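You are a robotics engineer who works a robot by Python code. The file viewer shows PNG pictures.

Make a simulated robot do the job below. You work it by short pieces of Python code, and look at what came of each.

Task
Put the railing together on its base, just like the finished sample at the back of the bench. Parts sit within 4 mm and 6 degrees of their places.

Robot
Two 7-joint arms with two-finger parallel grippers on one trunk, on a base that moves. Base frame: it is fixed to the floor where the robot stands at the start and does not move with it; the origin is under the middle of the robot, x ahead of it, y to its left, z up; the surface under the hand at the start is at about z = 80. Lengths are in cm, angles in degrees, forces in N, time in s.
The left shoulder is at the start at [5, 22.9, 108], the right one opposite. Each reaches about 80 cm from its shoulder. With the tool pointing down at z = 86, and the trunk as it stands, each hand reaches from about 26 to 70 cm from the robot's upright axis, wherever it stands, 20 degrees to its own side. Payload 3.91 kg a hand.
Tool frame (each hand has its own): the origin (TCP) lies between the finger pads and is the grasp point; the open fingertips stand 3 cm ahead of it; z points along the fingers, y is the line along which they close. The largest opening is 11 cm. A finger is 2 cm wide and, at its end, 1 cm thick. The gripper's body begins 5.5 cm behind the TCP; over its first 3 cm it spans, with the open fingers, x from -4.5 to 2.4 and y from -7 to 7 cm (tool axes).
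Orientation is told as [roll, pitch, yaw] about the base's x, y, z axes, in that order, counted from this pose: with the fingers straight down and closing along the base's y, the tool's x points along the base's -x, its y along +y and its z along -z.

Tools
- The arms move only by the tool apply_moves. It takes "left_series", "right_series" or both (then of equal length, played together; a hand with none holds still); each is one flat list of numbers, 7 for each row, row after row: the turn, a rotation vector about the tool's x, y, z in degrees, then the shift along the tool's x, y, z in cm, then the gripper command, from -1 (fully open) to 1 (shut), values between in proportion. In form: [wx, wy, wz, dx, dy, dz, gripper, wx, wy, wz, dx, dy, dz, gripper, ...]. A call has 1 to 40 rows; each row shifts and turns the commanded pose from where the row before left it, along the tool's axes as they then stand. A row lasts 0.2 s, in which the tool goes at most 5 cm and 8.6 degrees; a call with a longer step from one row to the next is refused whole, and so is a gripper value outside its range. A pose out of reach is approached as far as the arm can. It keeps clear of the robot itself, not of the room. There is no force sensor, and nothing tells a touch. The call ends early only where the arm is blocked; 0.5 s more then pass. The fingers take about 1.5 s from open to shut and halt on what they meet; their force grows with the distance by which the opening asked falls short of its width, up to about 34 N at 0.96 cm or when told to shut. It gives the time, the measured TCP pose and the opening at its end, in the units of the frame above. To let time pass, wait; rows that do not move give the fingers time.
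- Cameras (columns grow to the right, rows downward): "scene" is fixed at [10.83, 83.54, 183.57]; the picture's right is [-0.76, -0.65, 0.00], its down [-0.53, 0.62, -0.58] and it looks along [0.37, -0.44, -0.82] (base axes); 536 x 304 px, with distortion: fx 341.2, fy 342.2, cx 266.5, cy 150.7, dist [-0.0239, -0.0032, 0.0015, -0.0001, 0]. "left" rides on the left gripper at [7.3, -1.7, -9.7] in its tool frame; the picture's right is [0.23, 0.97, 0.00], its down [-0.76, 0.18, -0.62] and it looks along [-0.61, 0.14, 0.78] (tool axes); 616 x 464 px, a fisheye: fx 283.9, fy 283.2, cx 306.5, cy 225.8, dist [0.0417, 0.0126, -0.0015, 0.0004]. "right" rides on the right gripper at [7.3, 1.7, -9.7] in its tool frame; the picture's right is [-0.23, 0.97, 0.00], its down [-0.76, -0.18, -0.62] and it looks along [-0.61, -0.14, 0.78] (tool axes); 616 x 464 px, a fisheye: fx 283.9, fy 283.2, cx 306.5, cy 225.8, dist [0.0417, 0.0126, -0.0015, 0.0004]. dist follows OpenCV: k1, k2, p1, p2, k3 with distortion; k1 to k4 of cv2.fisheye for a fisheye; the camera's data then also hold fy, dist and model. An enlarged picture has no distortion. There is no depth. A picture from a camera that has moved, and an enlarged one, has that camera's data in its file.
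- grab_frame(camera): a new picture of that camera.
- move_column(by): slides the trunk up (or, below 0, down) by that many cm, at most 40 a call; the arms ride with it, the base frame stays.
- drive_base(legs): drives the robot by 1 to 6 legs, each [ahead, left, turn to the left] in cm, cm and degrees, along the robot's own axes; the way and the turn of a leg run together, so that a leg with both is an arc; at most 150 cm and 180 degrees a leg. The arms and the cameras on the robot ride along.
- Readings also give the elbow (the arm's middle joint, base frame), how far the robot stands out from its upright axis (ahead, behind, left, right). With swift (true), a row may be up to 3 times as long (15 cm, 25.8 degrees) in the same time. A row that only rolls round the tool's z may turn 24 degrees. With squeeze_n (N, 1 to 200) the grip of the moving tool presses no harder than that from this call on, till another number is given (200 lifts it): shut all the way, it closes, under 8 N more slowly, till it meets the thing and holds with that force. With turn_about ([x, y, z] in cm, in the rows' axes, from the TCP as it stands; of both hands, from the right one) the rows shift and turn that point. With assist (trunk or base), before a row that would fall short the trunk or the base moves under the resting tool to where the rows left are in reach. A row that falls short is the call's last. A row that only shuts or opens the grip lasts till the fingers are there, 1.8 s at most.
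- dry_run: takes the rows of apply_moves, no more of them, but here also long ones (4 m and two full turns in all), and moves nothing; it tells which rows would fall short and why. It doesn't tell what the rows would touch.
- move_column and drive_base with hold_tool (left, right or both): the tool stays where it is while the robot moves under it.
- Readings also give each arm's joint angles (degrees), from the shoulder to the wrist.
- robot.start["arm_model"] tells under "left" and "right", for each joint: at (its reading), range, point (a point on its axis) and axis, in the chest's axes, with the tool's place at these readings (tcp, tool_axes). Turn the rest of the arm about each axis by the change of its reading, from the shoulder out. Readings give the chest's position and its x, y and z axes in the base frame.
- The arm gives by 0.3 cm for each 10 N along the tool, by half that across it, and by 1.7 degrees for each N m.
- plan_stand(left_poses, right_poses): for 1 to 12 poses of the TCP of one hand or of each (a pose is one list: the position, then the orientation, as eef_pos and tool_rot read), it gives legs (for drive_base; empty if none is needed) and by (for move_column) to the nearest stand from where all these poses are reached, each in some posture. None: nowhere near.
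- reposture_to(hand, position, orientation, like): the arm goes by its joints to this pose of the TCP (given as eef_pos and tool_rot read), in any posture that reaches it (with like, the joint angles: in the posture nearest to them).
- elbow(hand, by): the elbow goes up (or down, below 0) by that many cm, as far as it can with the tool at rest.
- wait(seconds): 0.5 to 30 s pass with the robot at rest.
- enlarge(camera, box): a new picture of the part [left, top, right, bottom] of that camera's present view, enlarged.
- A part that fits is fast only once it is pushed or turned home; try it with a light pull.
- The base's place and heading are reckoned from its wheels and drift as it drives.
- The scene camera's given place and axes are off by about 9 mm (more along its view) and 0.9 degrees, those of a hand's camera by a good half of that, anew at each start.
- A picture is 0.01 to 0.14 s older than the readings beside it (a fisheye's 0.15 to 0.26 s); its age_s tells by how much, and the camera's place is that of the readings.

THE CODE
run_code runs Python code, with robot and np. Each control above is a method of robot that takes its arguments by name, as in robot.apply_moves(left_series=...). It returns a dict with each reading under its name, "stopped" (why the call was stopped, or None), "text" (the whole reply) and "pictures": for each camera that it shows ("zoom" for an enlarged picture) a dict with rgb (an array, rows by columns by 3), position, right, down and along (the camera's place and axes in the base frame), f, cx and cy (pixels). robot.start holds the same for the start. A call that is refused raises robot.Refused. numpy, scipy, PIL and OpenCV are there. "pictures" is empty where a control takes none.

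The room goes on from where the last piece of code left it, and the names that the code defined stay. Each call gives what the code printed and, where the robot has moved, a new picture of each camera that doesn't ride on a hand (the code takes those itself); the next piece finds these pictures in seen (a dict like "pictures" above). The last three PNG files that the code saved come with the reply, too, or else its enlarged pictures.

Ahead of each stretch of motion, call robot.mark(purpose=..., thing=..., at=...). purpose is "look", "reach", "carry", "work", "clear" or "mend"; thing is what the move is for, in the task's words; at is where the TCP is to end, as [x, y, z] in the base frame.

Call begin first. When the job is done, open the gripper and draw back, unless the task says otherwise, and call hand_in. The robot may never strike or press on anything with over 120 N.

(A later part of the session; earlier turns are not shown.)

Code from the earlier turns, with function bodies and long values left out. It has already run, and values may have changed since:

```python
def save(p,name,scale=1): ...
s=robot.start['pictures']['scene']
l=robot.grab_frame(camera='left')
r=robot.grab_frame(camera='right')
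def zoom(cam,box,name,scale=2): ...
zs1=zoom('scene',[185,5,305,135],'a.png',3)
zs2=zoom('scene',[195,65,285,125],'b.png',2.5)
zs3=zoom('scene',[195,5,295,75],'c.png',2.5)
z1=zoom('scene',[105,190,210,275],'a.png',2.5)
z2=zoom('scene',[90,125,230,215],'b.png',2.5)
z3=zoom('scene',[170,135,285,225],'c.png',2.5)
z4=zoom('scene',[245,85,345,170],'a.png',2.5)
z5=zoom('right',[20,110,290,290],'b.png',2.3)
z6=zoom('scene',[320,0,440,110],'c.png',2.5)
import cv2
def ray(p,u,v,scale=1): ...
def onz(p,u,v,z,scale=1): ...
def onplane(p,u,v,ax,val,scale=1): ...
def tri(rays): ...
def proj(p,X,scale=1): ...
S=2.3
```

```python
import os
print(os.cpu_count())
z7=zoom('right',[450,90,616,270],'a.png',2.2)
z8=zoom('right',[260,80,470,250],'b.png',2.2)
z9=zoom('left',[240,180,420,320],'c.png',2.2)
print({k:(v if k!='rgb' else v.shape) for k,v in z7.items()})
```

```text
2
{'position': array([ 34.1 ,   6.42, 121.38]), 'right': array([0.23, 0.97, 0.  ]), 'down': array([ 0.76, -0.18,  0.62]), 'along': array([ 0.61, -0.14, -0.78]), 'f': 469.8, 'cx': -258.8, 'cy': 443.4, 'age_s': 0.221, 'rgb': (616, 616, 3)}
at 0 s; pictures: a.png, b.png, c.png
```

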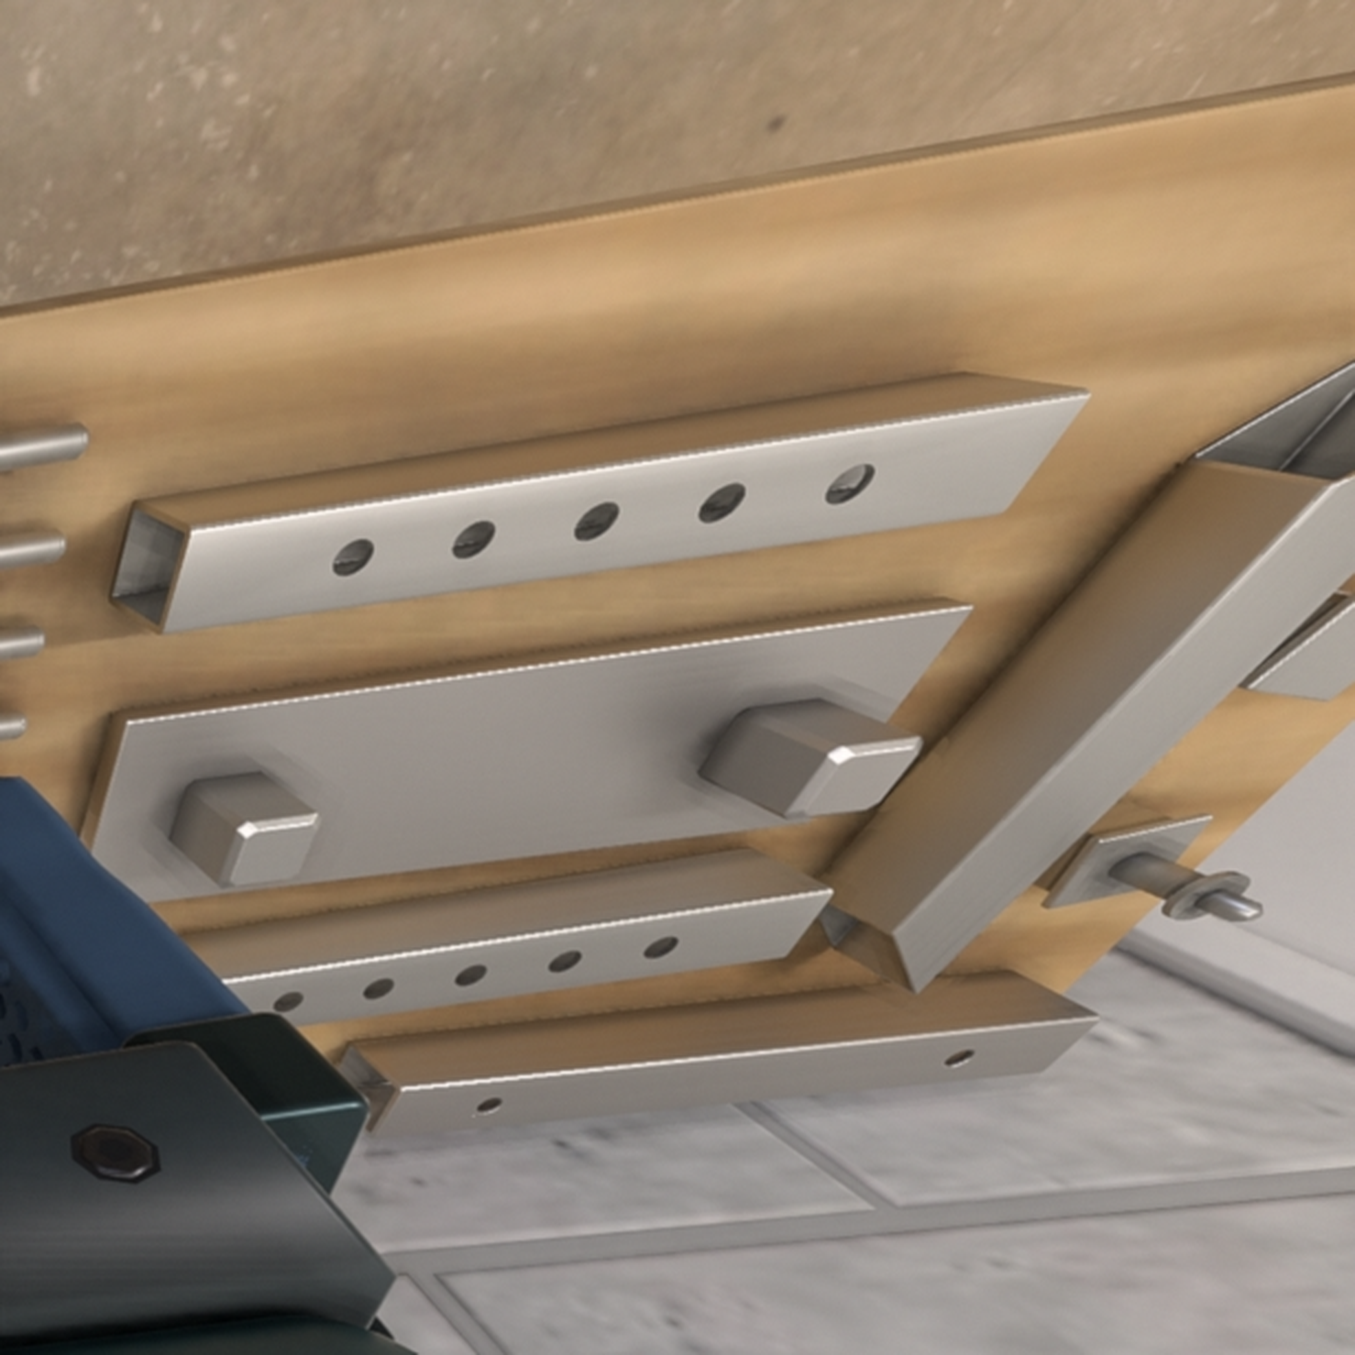

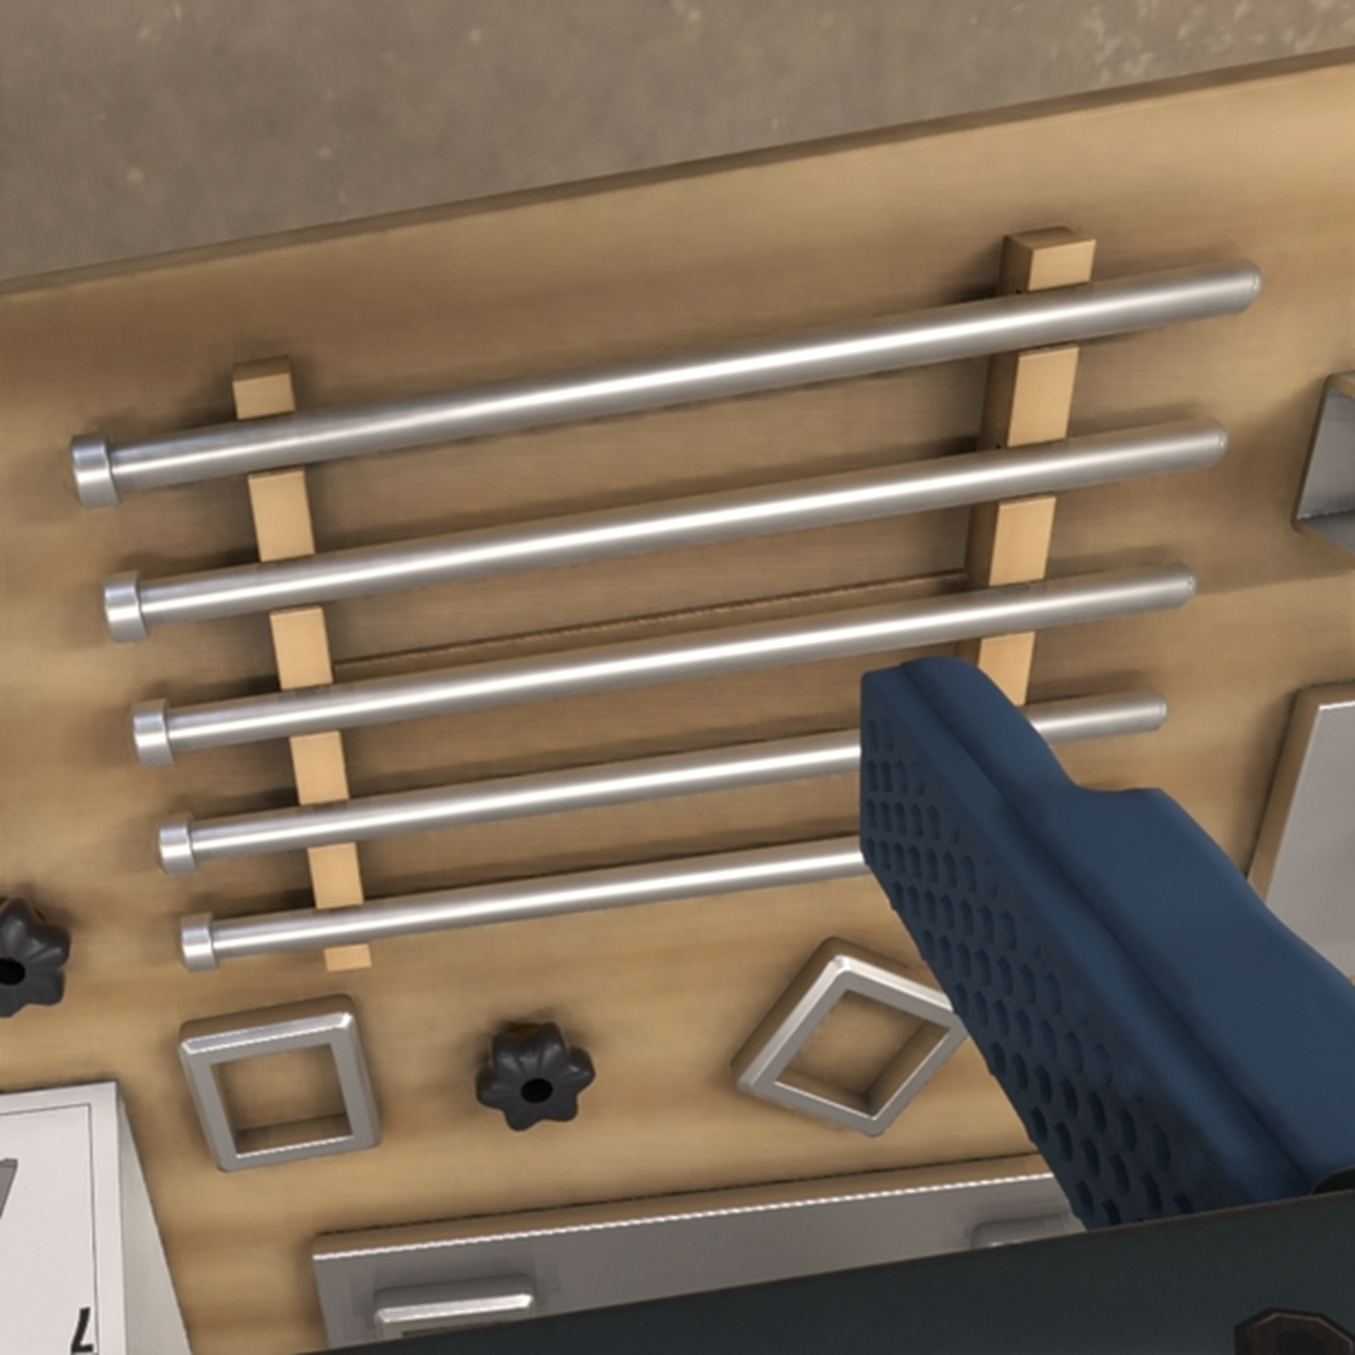

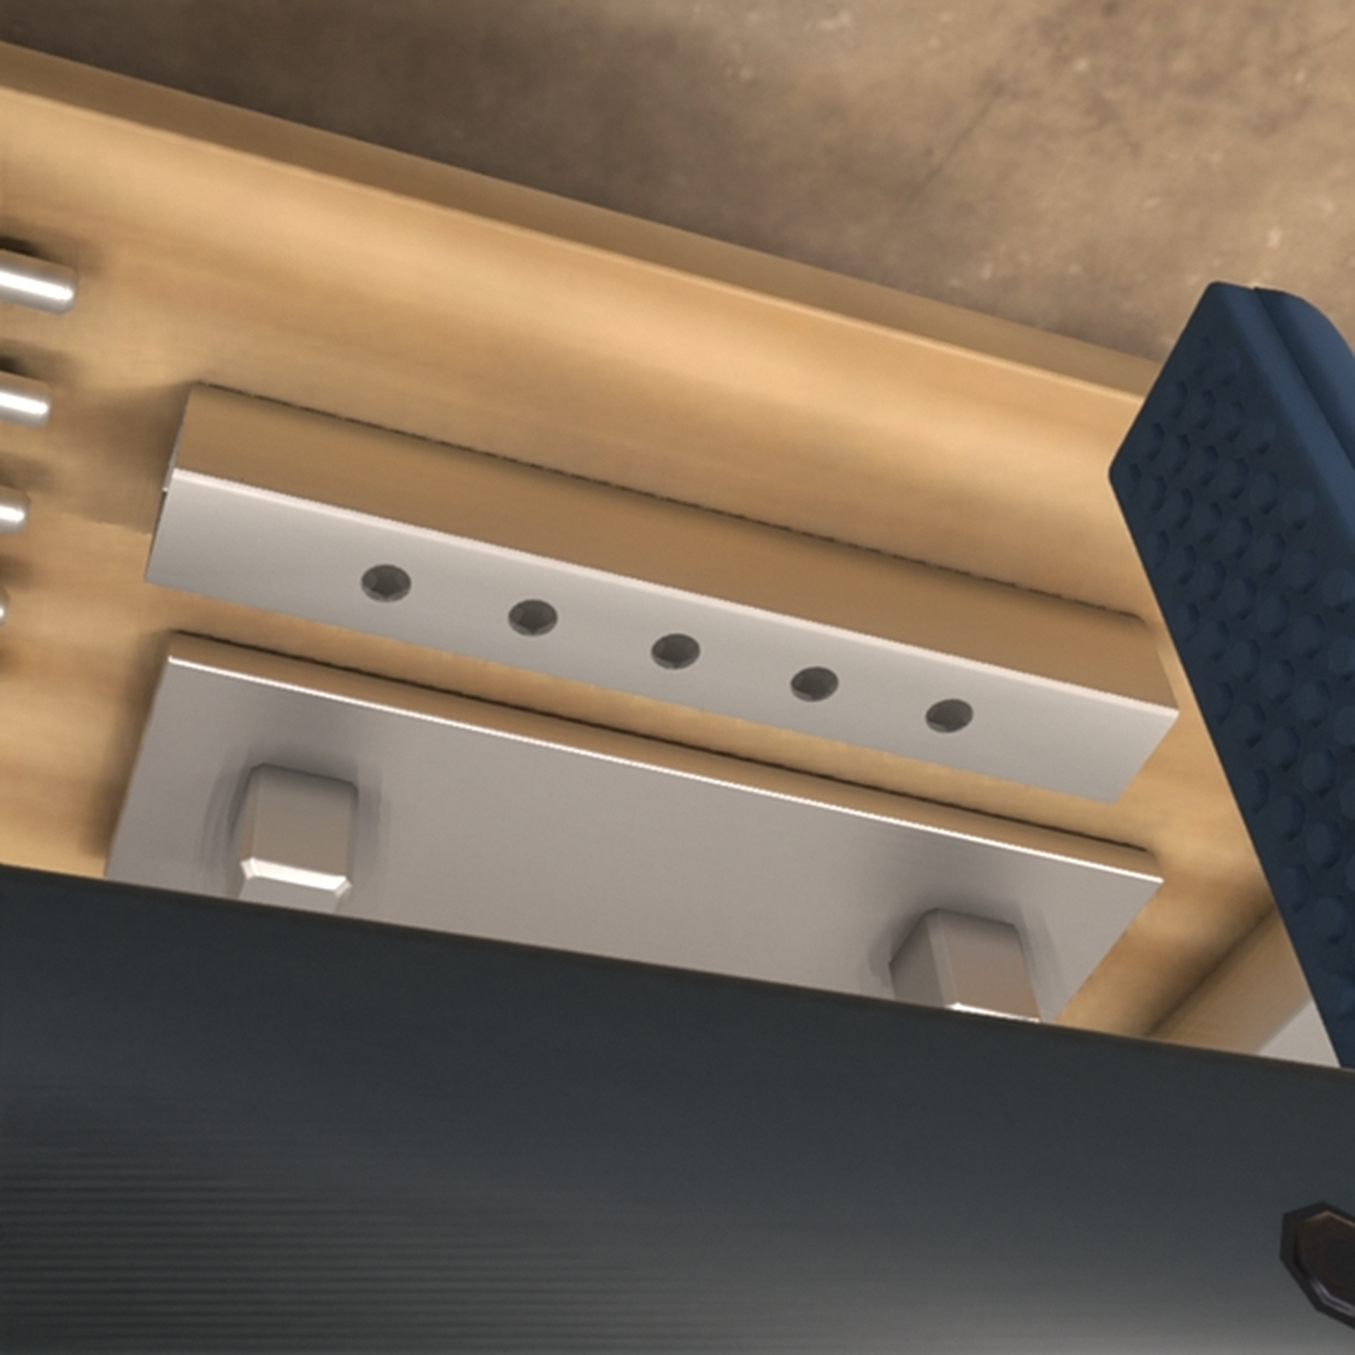

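```python
src=r'''
import numpy as np, cv2
from scipy.spatial.transform import Rotation as Rot
from scipy.optimize import least_squares
from PIL import Image, ImageDraw
R0=np.diag([-1.,1,-1])
def rpy2R(r): return Rot.from_euler('xyz',r,degrees=True).as_matrix()@R0
def R2rpy(R): return Rot.from_matrix(R@R0).as_euler('xyz',degrees=True)
def rv(v): return cv2.Rodrigues(np.radians(np.array(v,float)))[0]
def logR(R): return np.degrees(Rot.from_matrix(R).as_rotvec())
def Rx(a): return rv([a,0,0])
def Ry(a): return rv([0,a,0])
def Rz(a): return rv([0,0,a])
def A(*a): return np.array(a,float)
def unit(v): v=np.array(v,float); return v/np.linalg.norm(v)
def ortho(M):
    u,s,vt=np.linalg.svd(M); return u@vt
def addp(name,val,sig):
    if name not in P:
        P[name]=np.atleast_1d(np.array(val,float)).copy(); PRI[name]=(P[name].copy(),np.ones(len(P[name]))*sig)
def standT(k,Q):
    if k==0: return np.eye(3),np.zeros(3)
    s=Q['stand%d'%k]; R=Rz(s[2]); c=STANDC[k]
    return R,c-R@c+A(s[0],s[1],0)
def toolT(pid,Q=None):
    Q=Q or P; d=POSE[pid]; e=Q['pose_'+pid]; Rs,ts=standT(d['stand'],Q)
    return Rs@rv(e[3:])@d['R'], Rs@(d['p']+e[:3])+ts
def camT(cam,pid,Q=None):
    Q=Q or P; e=Q['cam_'+cam]; Rn,pn=CAMN[cam]
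    Rc=Rn@rv(e[3:]); pc=pn+Rn@e[:3]
    if cam=='scene': return Rc,pc
    R,p=toolT(pid,Q); return R@Rc,p+R@pc
def V(vid,Q=None):
    v=VIEW[vid]; R,p=camT(v['cam'],v['pid'],Q); q=dict(v['pic']); q.update(position=p,right=R[:,0],down=R[:,1],along=R[:,2]); return q
def vray(vid,u,v): return ray(V(vid),u,v,VIEW[vid]['s'])
def vz(vid,u,v,z): return onz(V(vid),u,v,z,VIEW[vid]['s'])
def vproj(vid,X,Q=None): return proj(V(vid,Q),X,VIEW[vid]['s'])
def vplane(vid,u,v,p0,n):
    o,d=vray(vid,u,v); return o+d*((p0-o)@n)/(d@n)
class Track(dict):
    def __getitem__(s,k): s.used.add(k); return dict.__getitem__(s,k)
def ob(vid,fn,uv,sig=1.0,tag=''):
    if isinstance(fn,str):
        tag=fn; fn=PT[fn]
    OBS.append((vid,fn,np.array(uv,float),sig,tag))
def solve(free=None,it=6,show=3.0,quiet=False):
    groups={}
    for o in OBS: groups.setdefault(o[0],[]).append(o)
    blocks=[]
    for vid,os_ in groups.items():
        def f(Q,vid=vid,os_=os_):
            X=np.array([o[1](Q) for o in os_]); uv=np.array([o[2] for o in os_]); sg=np.array([o[3] for o in os_])*VIEW[vid]['s']
            return ((vproj(vid,X,Q)-uv)/sg[:,None]).ravel()
        blocks.append((vid,f,[o[4] for o in os_ for _ in 'uv']))
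    for name,f in EXTRA.items(): blocks.append((name,f,None))
    names=[n for n in P if free is None or n in free]; off={};n=0
    for k in names: off[k]=n;n+=len(P[k])
    for _ in range(it):
        H=np.zeros((n,n));g=np.zeros(n);res=[]
        for k in names:
            m,s=PRI[k];i=off[k]+np.arange(len(m));H[i,i]+=1/s**2;g[i]+=(P[k]-m)/s**2
        for name,f,tags in blocks:
            Q=Track(P);Q.used=set();r=np.atleast_1d(f(Q));res.append((name,r,tags));idx=[];J=[]
            for k in Q.used:
                if k not in off: continue
                for j in range(len(P[k])):
                    if PRI[k][1][j]<1e-4: continue
                    P[k][j]+=1e-4;J.append((np.atleast_1d(f(P))-r)/1e-4);P[k][j]-=1e-4;idx.append(off[k]+j)
            if not idx: continue
            J=np.array(J).T;w=1/np.maximum(1,np.abs(r)/2.0)
            H[np.ix_(idx,idx)]+=J.T@(J*w[:,None]);g[idx]+=J.T@(w*r)
        dx=-np.linalg.solve(H,g)
        for k in names: P[k]+=dx[off[k]:off[k]+len(P[k])]
        if np.abs(dx).max()<2e-3: break
    C=np.linalg.inv(H)
    for k in names: SD[k]=np.sqrt(np.diag(C)[off[k]:off[k]+len(P[k])])
    COV.update(C=C,off=off)
    allr=np.concatenate([r for _,r,_ in res])
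    if not quiet:
        print('rms %.2f n %d'%(np.sqrt((allr**2).mean()),len(allr)),[(nm,(t[i] if t else i),round(float(r[i]),1)) for nm,r,t in res for i in np.where(np.abs(r)>show)[0]][:25])
def pp(*ks):
    for k in ks: print(k,P[k],'+-',SD.get(k))
def flat(name,loc):
    def f(Q):
        o=Q[name]; l=loc(Q) if callable(loc) else loc; a=np.radians(o[2]);c,s=np.cos(a),np.sin(a)
        return np.array([o[0]+c*l[0]-s*l[1],o[1]+s*l[0]+c*l[1],Q['zt'][0]+l[2]])
    return f
def freept(name,X0):
    addp('pt_'+name,X0,10.); PT[name]=lambda Q:Q['pt_'+name]
'''
open('lib.py','w').write(src)
P={};PRI={};SD={};COV={};POSE={};VIEW={};OBS=[];PT={};EXTRA={};STANDC={};CAMN={}
exec(src)
st=robot.start
def axes(p): return ortho(np.stack([p['right'],p['down'],p['along']],1))
CAMN['scene']=(axes(s),np.array(s['position']))
for h,pic in(('left',l['pictures']['left']),('right',r['pictures']['right'])):
    R=rpy2R(st[h+'_tool_rot']);p=np.array(st[h+'_eef_pos'])
    print(h,R.T@(pic['position']-p),'\n',R.T@axes(pic))
```

```text
left [ 7.17 -1.91 -9.78] 
 [[ 0.23 -0.76 -0.61]
 [ 0.97  0.18  0.14]
 [-0.   -0.62  0.78]]
right [ 7.27  1.72 -9.66] 
 [[-0.23 -0.76 -0.61]
 [ 0.97 -0.18 -0.14]
 [-0.   -0.62  0.78]]
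at 0 s; pictures: none, as the robot has not moved
```

```python
print(l['text']); print([k for k in l.keys()])
for i in range(3):
    g=robot.grab_frame(camera='left'); q=g['pictures']['left']; print(q['position'],np.round(axes(q),4).tolist(),g.get('left_eef_pos'))
print(np.round(axes(r['pictures']['right']),4))
d=robot.dry_run(left_series=[0,0,0,0,0,0,-1]); print(d)
print([m for m in dir(robot) if not m.startswith('_')])
```

```text
taken
['stopped', 'text', 'taken', 'pictures']
[ 18.56  30.86 122.51] [[-0.2281, 0.7623, 0.6057], [0.9736, 0.1787, 0.1418], [-0.0002, 0.622, -0.783]] None
[ 18.56  30.86 122.51] [[-0.2281, 0.7623, 0.6057], [0.9736, 0.1787, 0.1418], [-0.0002, 0.622, -0.783]] None
[ 18.56  30.86 122.51] [[-0.2281, 0.7623, 0.6057], [0.9736, 0.1787, 0.1418], [-0.0002, 0.622, -0.783]] None
[[ 0.23  0.76  0.61]
 [ 0.97 -0.18 -0.14]
 [ 0.    0.62 -0.78]]
{'stopped': None, 'text': 'every row is in reach', 'every row is in reach': '', 'pictures': {}}
['Refused', 'start']
at 0 s; pictures: scene
```

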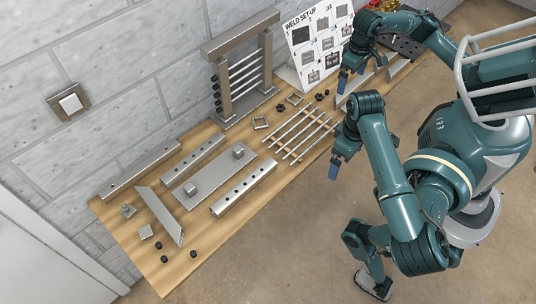

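```python
np.set_printoptions(precision=3,suppress=True,linewidth=160)
a_=np.arctan2(0.2281,0.9736); b_=np.arctan2(0.622,0.783)
for h,sg in(('left',1),('right',-1)):
    rad=A(np.cos(a_),-sg*np.sin(a_),0)
    right=A(sg*np.sin(a_),np.cos(a_),0); along=-rad*np.sin(b_)+A(0,0,np.cos(b_)); down=np.cross(along,right)
    CAMN[h]=(np.stack([right,down,along],1),rad*7.5+A(0,0,-9.7))
    addp('cam_'+h,np.zeros(6),A(.35,.35,.35,.4,.4,.4))
addp('cam_scene',np.zeros(6),A(.7,.7,1.2,.7,.7,.7))
def pose_from_pic(h,pic):
    Rn,pn=CAMN[h]; R=axes(pic)@Rn.T; return R,np.array(pic['position'])-R@pn
STAND=0
def addpose(pid,R,p,sp=.07,sr=.07):
    POSE[pid]=dict(R=R,p=p,stand=STAND); addp('pose_'+pid,np.zeros(6),A(sp,sp,sp,sr,sr,sr))
addpose('L0',*pose_from_pic('left',l['pictures']['left'])); addpose('R0',*pose_from_pic('right',r['pictures']['right']))
print(POSE['L0'],POSE['R0'])
for vid,pic,cam,pid,sc in[('zs1',zs1,'scene',None,3),('zs2',zs2,'scene',None,2.5),('zs3',zs3,'scene',None,2.5),('z1',z1,'scene',None,2.5),('z2',z2,'scene',None,2.5),('z3',z3,'scene',None,2.5),('z4',z4,'scene',None,2.5),('z6',z6,'scene',None,2.5),('z5',z5,'right','R0',2.3),('z7',z7,'right','R0',2.2),('z8',z8,'right','R0',2.2),('z9',z9,'left','L0',2.2)]:
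    VIEW[vid]=dict(cam=cam,pid=pid,pic=pic,s=sc)
addp('zt',80,.5)
addp('base',[65,46,-4],5);addp('postA',[53,44,-4],5);addp('postB',[74,47,-1],5);addp('rail',[85,62,-4],5)
addp('dbase',[16,5,1],.5);addp('dpost',[14,2,4,0,0],A(.5,.2,.2,.5,.5));addp('drail',[16,11],.5)
for sx,nx in((1,'b'),(-1,'f')):
  for sy,ny in((1,'l'),(-1,'r')):
    for t,nt in((1,'T'),(0,'B')):
        PT['base_'+nx+ny+nt]=flat('base',lambda Q,sx=sx,sy=sy,t=t:(sx*Q['dbase'][1],sy*Q['dbase'][0],t*Q['dbase'][2]))
        for o in('postA','postB'): PT[o+'_'+nx+ny+nt]=flat(o,lambda Q,sx=sx,sy=sy,t=t:(sx*Q['dpost'][1],sy*Q['dpost'][0],t*2*Q['dpost'][1]))
        PT['rail_'+nx+ny+nt]=flat('rail',lambda Q,sx=sx,sy=sy,t=t:(sx*Q['dpost'][1],sy*Q['drail'][0],t*2*Q['dpost'][1]))
for i in range(5):
    for j,o in enumerate(('postA','postB')): PT[o+'_h%d'%i]=flat(o,lambda Q,i=i,j=j:(0,(2-i)*Q['dpost'][2]+Q['dpost'][3+j],2*Q['dpost'][1]))
for i,sy in enumerate((1,-1)): PT['rail_h%d'%i]=flat('rail',lambda Q,sy=sy:(0,sy*Q['drail'][1],2*Q['dpost'][1]))
def obs(vid,d,sig=1.0):
    for k,uv in d.items(): ob(vid,k,uv,sig)
def holes(vid,o,L,sig=.5):
    for i,uv in enumerate(L):
        if uv is not None: ob(vid,o+'_h%d'%i,uv,sig)
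obs('z3',dict(base_blT=(188,490),base_flT=(339,645),base_frT=(925,168),base_brT=(770,40),postA_blT=(518,613),postA_flT=(584,677),postA_frT=(1097,235),postA_brT=(1031,183),postA_flB=(594,716),base_flB=(341,655)))
holes('z3','postA',[(668,541),(744,476),(818,413),(891,352),(961,293)])
obs('z2',dict(postB_blT=(665,452),postB_flT=(727,506),postB_frT=(1230,93),postB_brT=(1170,48),postB_flB=(745,548),rail_blT=(130,570),rail_flT=(181,631),rail_frT=(847,160),rail_brT=(795,111),rail_flB=(217,674)))
holes('z2','postB',[(810,381),(885,320),(958,261),(1029,204),(1098,148)]);holes('z2','rail',[(265,518),(724,199)])
obs('z7',dict(postA_frT=(188,528),postA_brT=(163,634),postA_flT=(1090,391),postA_blT=(1005,513),postA_frB=(134,501),postA_brB=(111,598),postA_flB=(967,372),base_frT=(127,720),base_flT=(973,605),base_flB=(950,596),base_frB=(111,713),postB_flT=(833,890),postB_blT=(786,957),rail_flT=(1099,1016),rail_frT=(399,1088),rail_blT=(1040,1073),rail_brT=(373,1133)))
holes('z7','postA',[(849,483),(721,502),(596,521),(474,539),(353,556)]);holes('z7','postB',[(660,946),(565,960),(470,974),(378,988),(288,1001)]);holes('z7','rail',[(959,1057),(489,1105)])
obs('z9',dict(postA_frT=(175,468),postA_brT=(145,580),postA_flT=(1178,711),postA_blT=(1111,801),postA_frB=(193,381),base_frT=(168,656),base_flT=(1163,879)))
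holes('z9','postA',[(949,715),(814,683),(675,650),(532,617),(386,582)])
def fp(name,lst,z=82,sig=1.0):
    if name not in PT: freept(name,vz(lst[0][0],*lst[0][1],z))
    for vid,uv in lst: ob(vid,name,uv,sig)
fp('knob1',[('z4',(539,194)),('z8',(536,1089))],sig=.6)
fp('knob2',[('z4',(890,97)),('z5',(1305,777))],sig=.6)
fp('signc',[('z4',(757,79)),('z8',(116,1081)),('z5',(1372,848))],z=80)
fp('sb_fr',[('z4',(546,36)),('z8',(313,1251))],z=81)
fp('mt1',[('z6',(625,505)),('z5',(690,716))],z=84)
fp('mt2',[('z6',(791,367)),('z5',(320,770))],z=84)
fp('mt3',[('z6',(880,414)),('z5',(181,640))],z=84)
fp('mt4',[('z6',(724,584)),('z5',(593,550))],z=80)
fp('mt5',[('z4',(1032,232)),('z5',(1268,597))],z=80)
fp('rk1',[('z4',(714,690)),('z8',(1096,240))],z=82)
fp('sadpin',[('z1',(368,138)),('z7',(1257,912))],z=87,sig=2)
fp('sad_fr',[('z1',(484,175)),('z7',(1090,838))],z=82)
fp('sad_fl',[('z1',(401,256)),('z7',(1213,815))],z=82)
fp('sad_br',[('z1',(412,120)),('z7',(1046,907))],z=82)
solve(it=10)
pp(*[k for k in P])
```

```text
{'R': array([[-1., -0.,  0.],
       [-0.,  1., -0.],
       [-0., -0., -1.]]), 'p': array([ 25.863,  32.569, 112.81 ]), 'stand': 0} {'R': array([[-1.   , -0.001,  0.003],
       [-0.001,  1.   , -0.   ],
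       [-0.003, -0.   , -1.   ]]), 'p': array([ 41.437,   4.716, 111.705]), 'stand': 0}
rms 0.66 n 204 []
cam_left [-0.004  0.06   0.313  0.034  0.018 -0.08 ] +- [0.267 0.268 0.249 0.263 0.252 0.214]
cam_right [-0.038  0.022 -0.34   0.112  0.1    0.   ] +- [0.271 0.276 0.247 0.121 0.172 0.209]
cam_scene [ 0.204 -0.107 -0.35   0.169  0.395 -0.089] +- [0.43  0.461 0.717 0.195 0.189 0.211]
pose_L0 [ 0.009  0.002 -0.008 -0.001  0.001  0.002] +- [0.069 0.069 0.069 0.069 0.07  0.069]
pose_R0 [-0.008  0.     0.011  0.003  0.003  0.002] +- [0.069 0.069 0.069 0.069 0.069 0.069]
zt [79.785] +- [0.336]
base [64.911 46.395 -4.197] +- [0.382 0.358 0.271]
postA [52.942 43.96  -4.292] +- [0.32  0.325 0.256]
postB [74.577 47.476 -1.224] +- [0.431 0.384 0.287]
rail [85.335 62.688 -4.288] +- [0.515 0.473 0.281]
dbase [15.902  4.855  1.005] +- [0.116 0.059 0.058]
dpost [13.931  1.868  3.98  -0.003 -0.012] +- [0.099 0.018 0.029 0.022 0.044]
drail [15.913 10.972] +- [0.122 0.085]
pt_knob1 [66.796  7.617 81.926] +- [0.401 0.326 0.352]
pt_knob2 [58.535 -7.936 81.536] +- [0.4   0.388 0.413]
pt_signc [64.86  -6.392 79.841] +- [0.447 0.385 0.442]
pt_sb_fr [73.564 -1.335 80.716] +- [0.483 0.377 0.409]
pt_mt1 [ 48.114 -34.735  82.408] +- [0.999 2.721 2.497]
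pt_mt2 [ 45.746 -50.641  84.954] +- [0.673 2.431 1.608]
pt_mt3 [ 39.294 -50.897  84.407] +- [0.465 1.663 1.096]
pt_mt4 [ 40.84  -36.316  78.991] +- [0.471 1.516 1.418]
pt_mt5 [49.69  -6.931 79.611] +- [0.371 0.405 0.5  ]
pt_rk1 [45.016 23.441 81.366] +- [0.289 0.276 0.353]
pt_sadpin [75.617 75.684 86.143] +- [0.5   0.539 0.339]
pt_sad_fr [74.105 73.487 81.748] +- [0.475 0.511 0.338]
pt_sad_fl [73.625 77.393 82.025] +- [0.48  0.533 0.336]
pt_sad_br [77.819 73.849 81.978] +- [0.497 0.521 0.338]
at 0 s; pictures: none, as the robot has not moved
```

```python
zt=P['zt'][0]
c=[vz('zs1',u,v,zt+1) for u,v in[(555,788),(666,882),(1058,595)]];print(c)
ex=unit(c[0]-c[1]);ey=unit(c[1]-c[2]);ex=np.cross(ey,A(0,0,1));cen=(c[0]+c[2])/2;cen[2]=zt
print('sample centre',cen,np.degrees(np.arctan2(ex[1],ex[0])))
def loc(X): d=X-cen; return A(d@ex,d@ey,d[2])
for n,(u,v) in dict(pLfl=(384,661),pLfr=(478,598),pRfl=(892,347),pRfr=(975,290),capLtop=(268,527),railLtop=(275,523),capLbot=(283,637),capRtop=(1055,66),capRbot=(1049,172)).items():
    print(n,loc(vplane('zs3',u,v,cen-1.9*ex,ex)))
for n,(u,v) in dict(bar5R=(852,474),bar4R=(851,568),bar3R=(851,660)).items(): print(n,loc(vplane('zs3',u,v,cen,ex)))
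for n,(u,v) in dict(bar1R=(947,199),bar2R=(947,101),cap5=(313,192),cap4=(330,301),cap3=(346,404),cap2=(361,502),cap1=(376,594)).items(): print(n,loc(vplane('zs2',u,v,cen,ex)))
print('collar sample',[loc(vplane('zs2',u,v,cen-2.9*ex,ex)) for u,v in[(490,728),(490,750),(622,632),(622,656)]])
# loose collars
for zz in(1.0,1.2):
  print([vz('z4',u,v,zt+zz) for u,v in[(299,300),(318,370),(410,354),(388,286)]],[vz('z8',u,v,zt+zz) for u,v in[(846,987),(773,1085),(872,1117),(948,1025)]])
print('collar2',[vz('z8',u,v,zt+1.2) for u,v in[(211,1062),(333,1043),(353,1137),(238,1156)]],[vz('z4',u,v,zt+1.2) for u,v in[(603,120),(668,164),(724,116),(659,73)]])
print('stub',[tri([vray('z3',*a),vray('z7',*b)]) for a,b in[((759,113),(273,853)),((343,436),(856,777))]])
print('bars',[tri([vray('z4',*a),vray('z8',*b)]) for a,b in[((627,718),(1254,285)),((558,667),(1220,441)),((493,614),(1189,583)),((428,565),(1162,709))]])
print('heads',[tri([vray('z4',*a),vray('z8',*b)]) for a,b in[((1053,338),(95,471)),((990,296),(127,606)),((924,252),(154,732)),((862,210),(177,843)),((801,169),(198,941))]])
zs4=zoom('scene',[112,196,162,244],'a.png',2)
zs5=zoom('scene',[340,150,460,304],'b.png',2)
```

```text
[array([85.604, 29.432, 80.785]), array([76.044, 30.227, 80.785]), array([73.666, -1.175, 80.785])]
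sample centre [79.635 14.129 79.785] -4.330514734223141
pLfl [-1.9   12.662 29.192]
pLfr [-1.9    8.865 29.356]
pRfl [-1.9   -9.098 29.123]
pRfr [ -1.9   -12.988  29.332]
capLtop [-1.9   15.993 36.056]
railLtop [-1.9   15.738 36.051]
capLbot [-1.9   16.102 32.168]
capRtop [ -1.9   -16.459  35.886]
capRbot [ -1.9   -16.39   32.111]
bar5R [ 0.    -9.102 23.037]
bar4R [ 0.    -9.024 19.078]
bar3R [ 0.    -8.993 14.974]
bar1R [-0.    -8.986  7.01 ]
bar2R [ 0.    -9.016 11.105]
cap5 [-0.    14.866 22.992]
cap4 [-0.    14.902 18.997]
cap3 [-0.    14.941 15.012]
cap2 [ 0.    14.987 11.022]
cap1 [ 0.    15.     7.054]
collar sample [array([-2.9  , 13.632,  2.166]), array([-2.9  , 13.747,  1.216]), array([-2.9  ,  8.177,  2.204]), array([-2.9  ,  8.272,  1.15 ])]
[array([71.486, 18.563, 80.785]), array([68.216, 21.008, 80.785]), array([65.776, 17.726, 80.785]), array([69.042, 15.388, 80.785])] [array([65.815, 17.892, 80.785]), array([69.387, 15.476, 80.785]), array([71.595, 18.748, 80.785]), array([68.132, 21.148, 80.785])]
[array([71.368, 18.689, 80.985]), array([68.104, 21.129, 80.985]), array([65.669, 17.853, 80.985]), array([68.929, 15.52 , 80.985])] [array([65.659, 17.836, 80.985]), array([69.213, 15.432, 80.985]), array([71.41 , 18.688, 80.985]), array([67.965, 21.076, 80.985])]
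collar2 [array([63.965, -2.724, 80.985]), array([64.115,  1.382, 80.985]), array([68.247,  1.226, 80.985]), array([68.186, -2.85 , 80.985])] [array([67.987,  1.408, 80.985]), array([64.031,  1.64 , 80.985]), array([63.912, -2.436, 80.985]), array([67.878, -2.666, 80.985])]
stub [(array([64.032, 35.469, 84.922]), [np.float64(0.00707896562910599), np.float64(0.007078965629098767)]), (array([65.686, 57.258, 84.784]), [np.float64(0.09122386184513583), np.float64(0.09122386184513794)])]
bars [(array([46.688, 26.969, 81.744]), [np.float64(0.05749011486776628), np.float64(0.05749011486775858)]), (array([50.309, 26.776, 81.605]), [np.float64(0.025350789291500822), np.float64(0.025350789291482535)]), (array([53.921, 26.486, 81.63 ]), [np.float64(0.019265255782920425), np.float64(0.01926525578290834)]), (array([57.557, 26.273, 81.532]), [np.float64(0.023644468615187684), np.float64(0.02364446861519512)])]
heads [(array([44.754, -0.713, 81.496]), [np.float64(0.03712954027954711), np.float64(0.03712954027952893)]), (array([48.234, -0.921, 81.509]), [np.float64(0.009102863200337532), np.float64(0.009102863200338103)]), (array([51.945, -1.237, 81.398]), [np.float64(0.0006115456820377376), np.float64(0.0006115456820368979)]), (array([55.546, -1.562, 81.316]), [np.float64(0.012474186184317287), np.float64(0.012474186184306853)]), (array([59.13 , -1.875, 81.203]), [np.float64(0.01568150936173787), np.float64(0.015681509361719876)])]
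at 0 s; pictures: a.png, b.png
```

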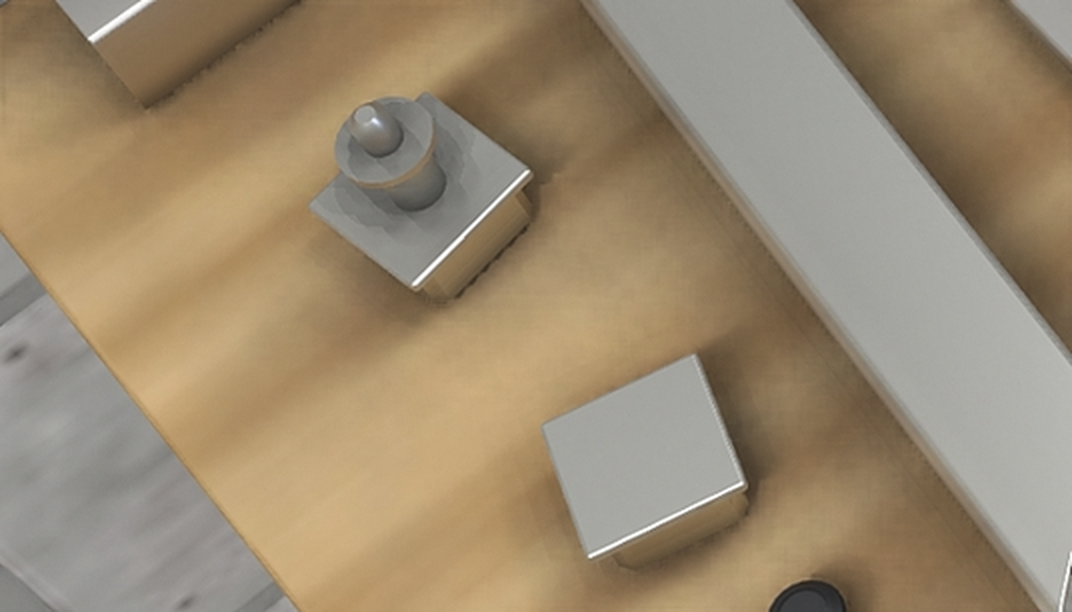

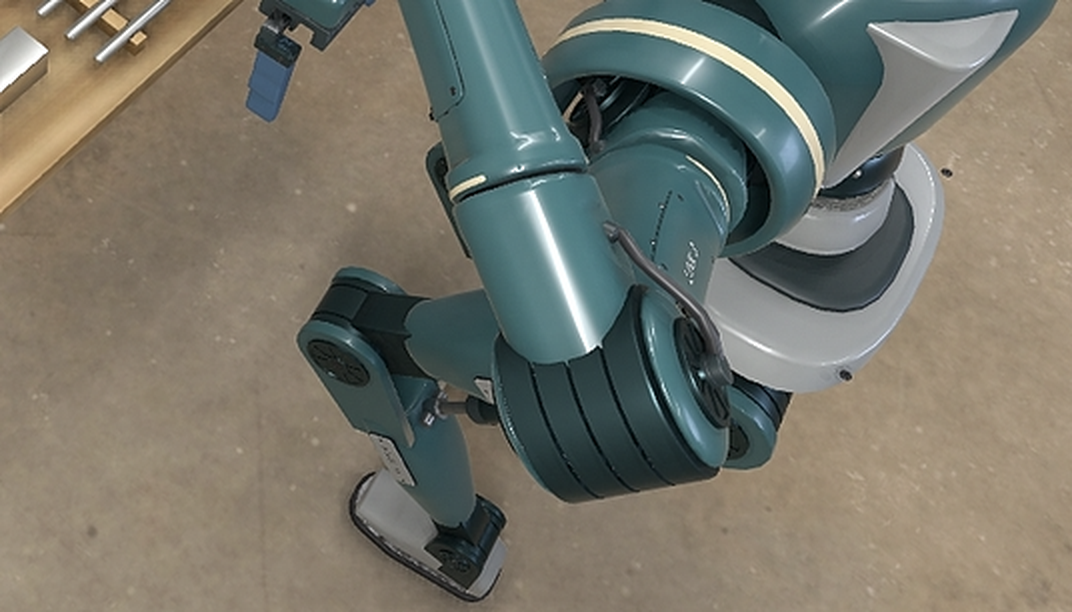

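```python
import itertools
def zoomv(vid,cam,box,pid=None,s=2,name=None):
    p=robot.enlarge(camera=cam,box=[int(round(b)) for b in box])['pictures']['zoom']
    VIEW[vid]=dict(cam=cam,pid=pid,pic=p,s=s)
    if name: save(p,name,s)
    return p
def boxsegs(lo,hi,R=np.eye(3),p=np.zeros(3)):
    c=[A(*x) for x in itertools.product(*zip(lo,hi))]
    return [(R@a+p,R@b+p) for i,a in enumerate(c) for b in c[i+1:] if (a!=b).sum()==1]
def circsegs(c,n,rad,N=24):
    n=unit(n);u=unit(np.cross(n,A(.3,.5,.8)));v=np.cross(n,u);t=np.linspace(0,2*np.pi,N+1)
    X=[c+rad*(u*np.cos(a)+v*np.sin(a)) for a in t];return list(zip(X[:-1],X[1:]))
def overlay(vid,segs,name,pts=(),col=(255,0,0)):
    v=VIEW[vid];im=Image.fromarray(v['pic']['rgb']);im=im.resize((int(im.width*v['s']),int(im.height*v['s'])),Image.LANCZOS);d=ImageDraw.Draw(im);q=V(vid)
    for a,b in segs:
        X=np.linspace(a,b,6)
        if ((X-q['position'])@q['along']).min()<.5: continue
        d.line([tuple(x) for x in proj(q,X,v['s'])],fill=col,width=1)
    for X in pts:
        u,w=proj(q,X,v['s'])[0];d.line([(u-6,w),(u+6,w)],fill=(0,255,0));d.line([(u,w-6),(u,w+6)],fill=(0,255,0))
    im.save(name)
HB=[((-1,5.5,-3),(1,6.5,3)),((-1,-6.5,-3),(1,-5.5,3)),((-4.5,-7,-8.5),(2.4,7,-5.5))]
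zoomv('g1','scene',[315,10,405,100],s=2.4)
R,p=toolT('R0')
segs=[s_ for lo,hi in HB for s_ in boxsegs(lo,hi,R,p)]+circsegs(p+R@A(0,0,-13.5),R[:,2],4.5)+circsegs(p+R@A(0,0,-19),R[:,2],4.5)
overlay('g1',segs,'a.png',[camT('right','R0')[1]])
zoomv('g2','scene',[300,85,400,185],s=2.4)
R,p=toolT('L0')
segs=[s_ for lo,hi in HB for s_ in boxsegs(lo,hi,R,p)]+circsegs(p+R@A(0,0,-13.5),R[:,2],4.5)+circsegs(p+R@A(0,0,-19),R[:,2],4.5)
overlay('g2',segs,'b.png',[camT('left','L0')[1]])
print('sign top',vplane('zs1',1067,143,P['pt_signc'],ey),vplane('zs1',1001,478,P['pt_signc'],ey))
VIEW['l0']=dict(cam='left',pid='L0',pic=l['pictures']['left'],s=1.5);VIEW['zs5']=dict(cam='scene',pid=None,pic=zs5,s=2)
print('knee',tri([vray('l0',367,35),vray('zs5',345,305)]))
```

```text
sign top [ 79.483  -7.5   106.009] [83.65  -7.815 79.736]
knee (array([19.33 , 15.732, 47.499]), [np.float64(0.22923375171246727), np.float64(0.22923375171246618)])
at 0 s; pictures: a.png, b.png
```

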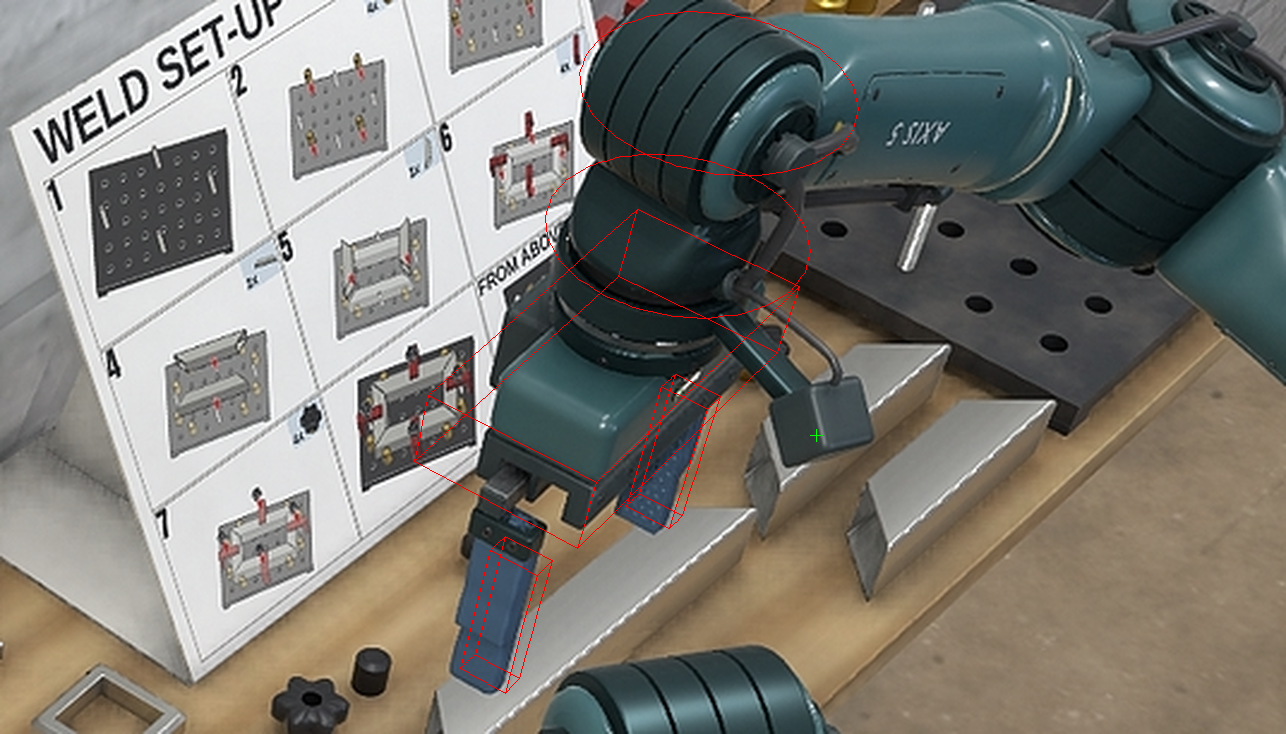

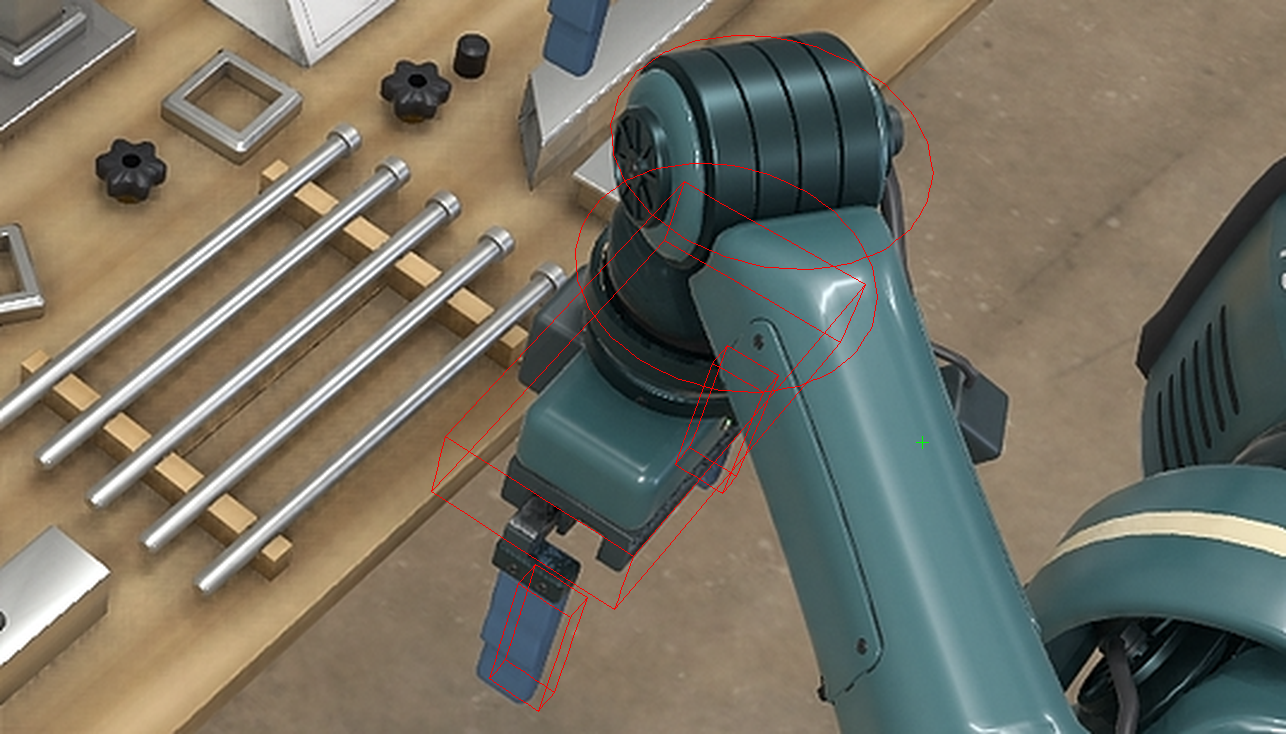

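```python
for h,pid,vid,box,nm in(('left','L0','fL',[105,130,490,320],'a.png'),('right','R0','fR',[125,130,510,320],'b.png')):
    p_=zoomv(vid,h,box,pid,s=2.4); R,p=toolT(pid)
    segs=[s_ for lo,hi in HB[:2] for s_ in boxsegs(lo,hi,R,p)]
    overlay(vid,segs,nm); im=Image.open(nm); im.crop((0,380,im.width,1100)).save(nm); print(p_['f'],p_['rgb'].shape)
```

```text
377.7 (616, 616, 3)
377.6 (616, 616, 3)
at 0 s; pictures: a.png, b.png
```

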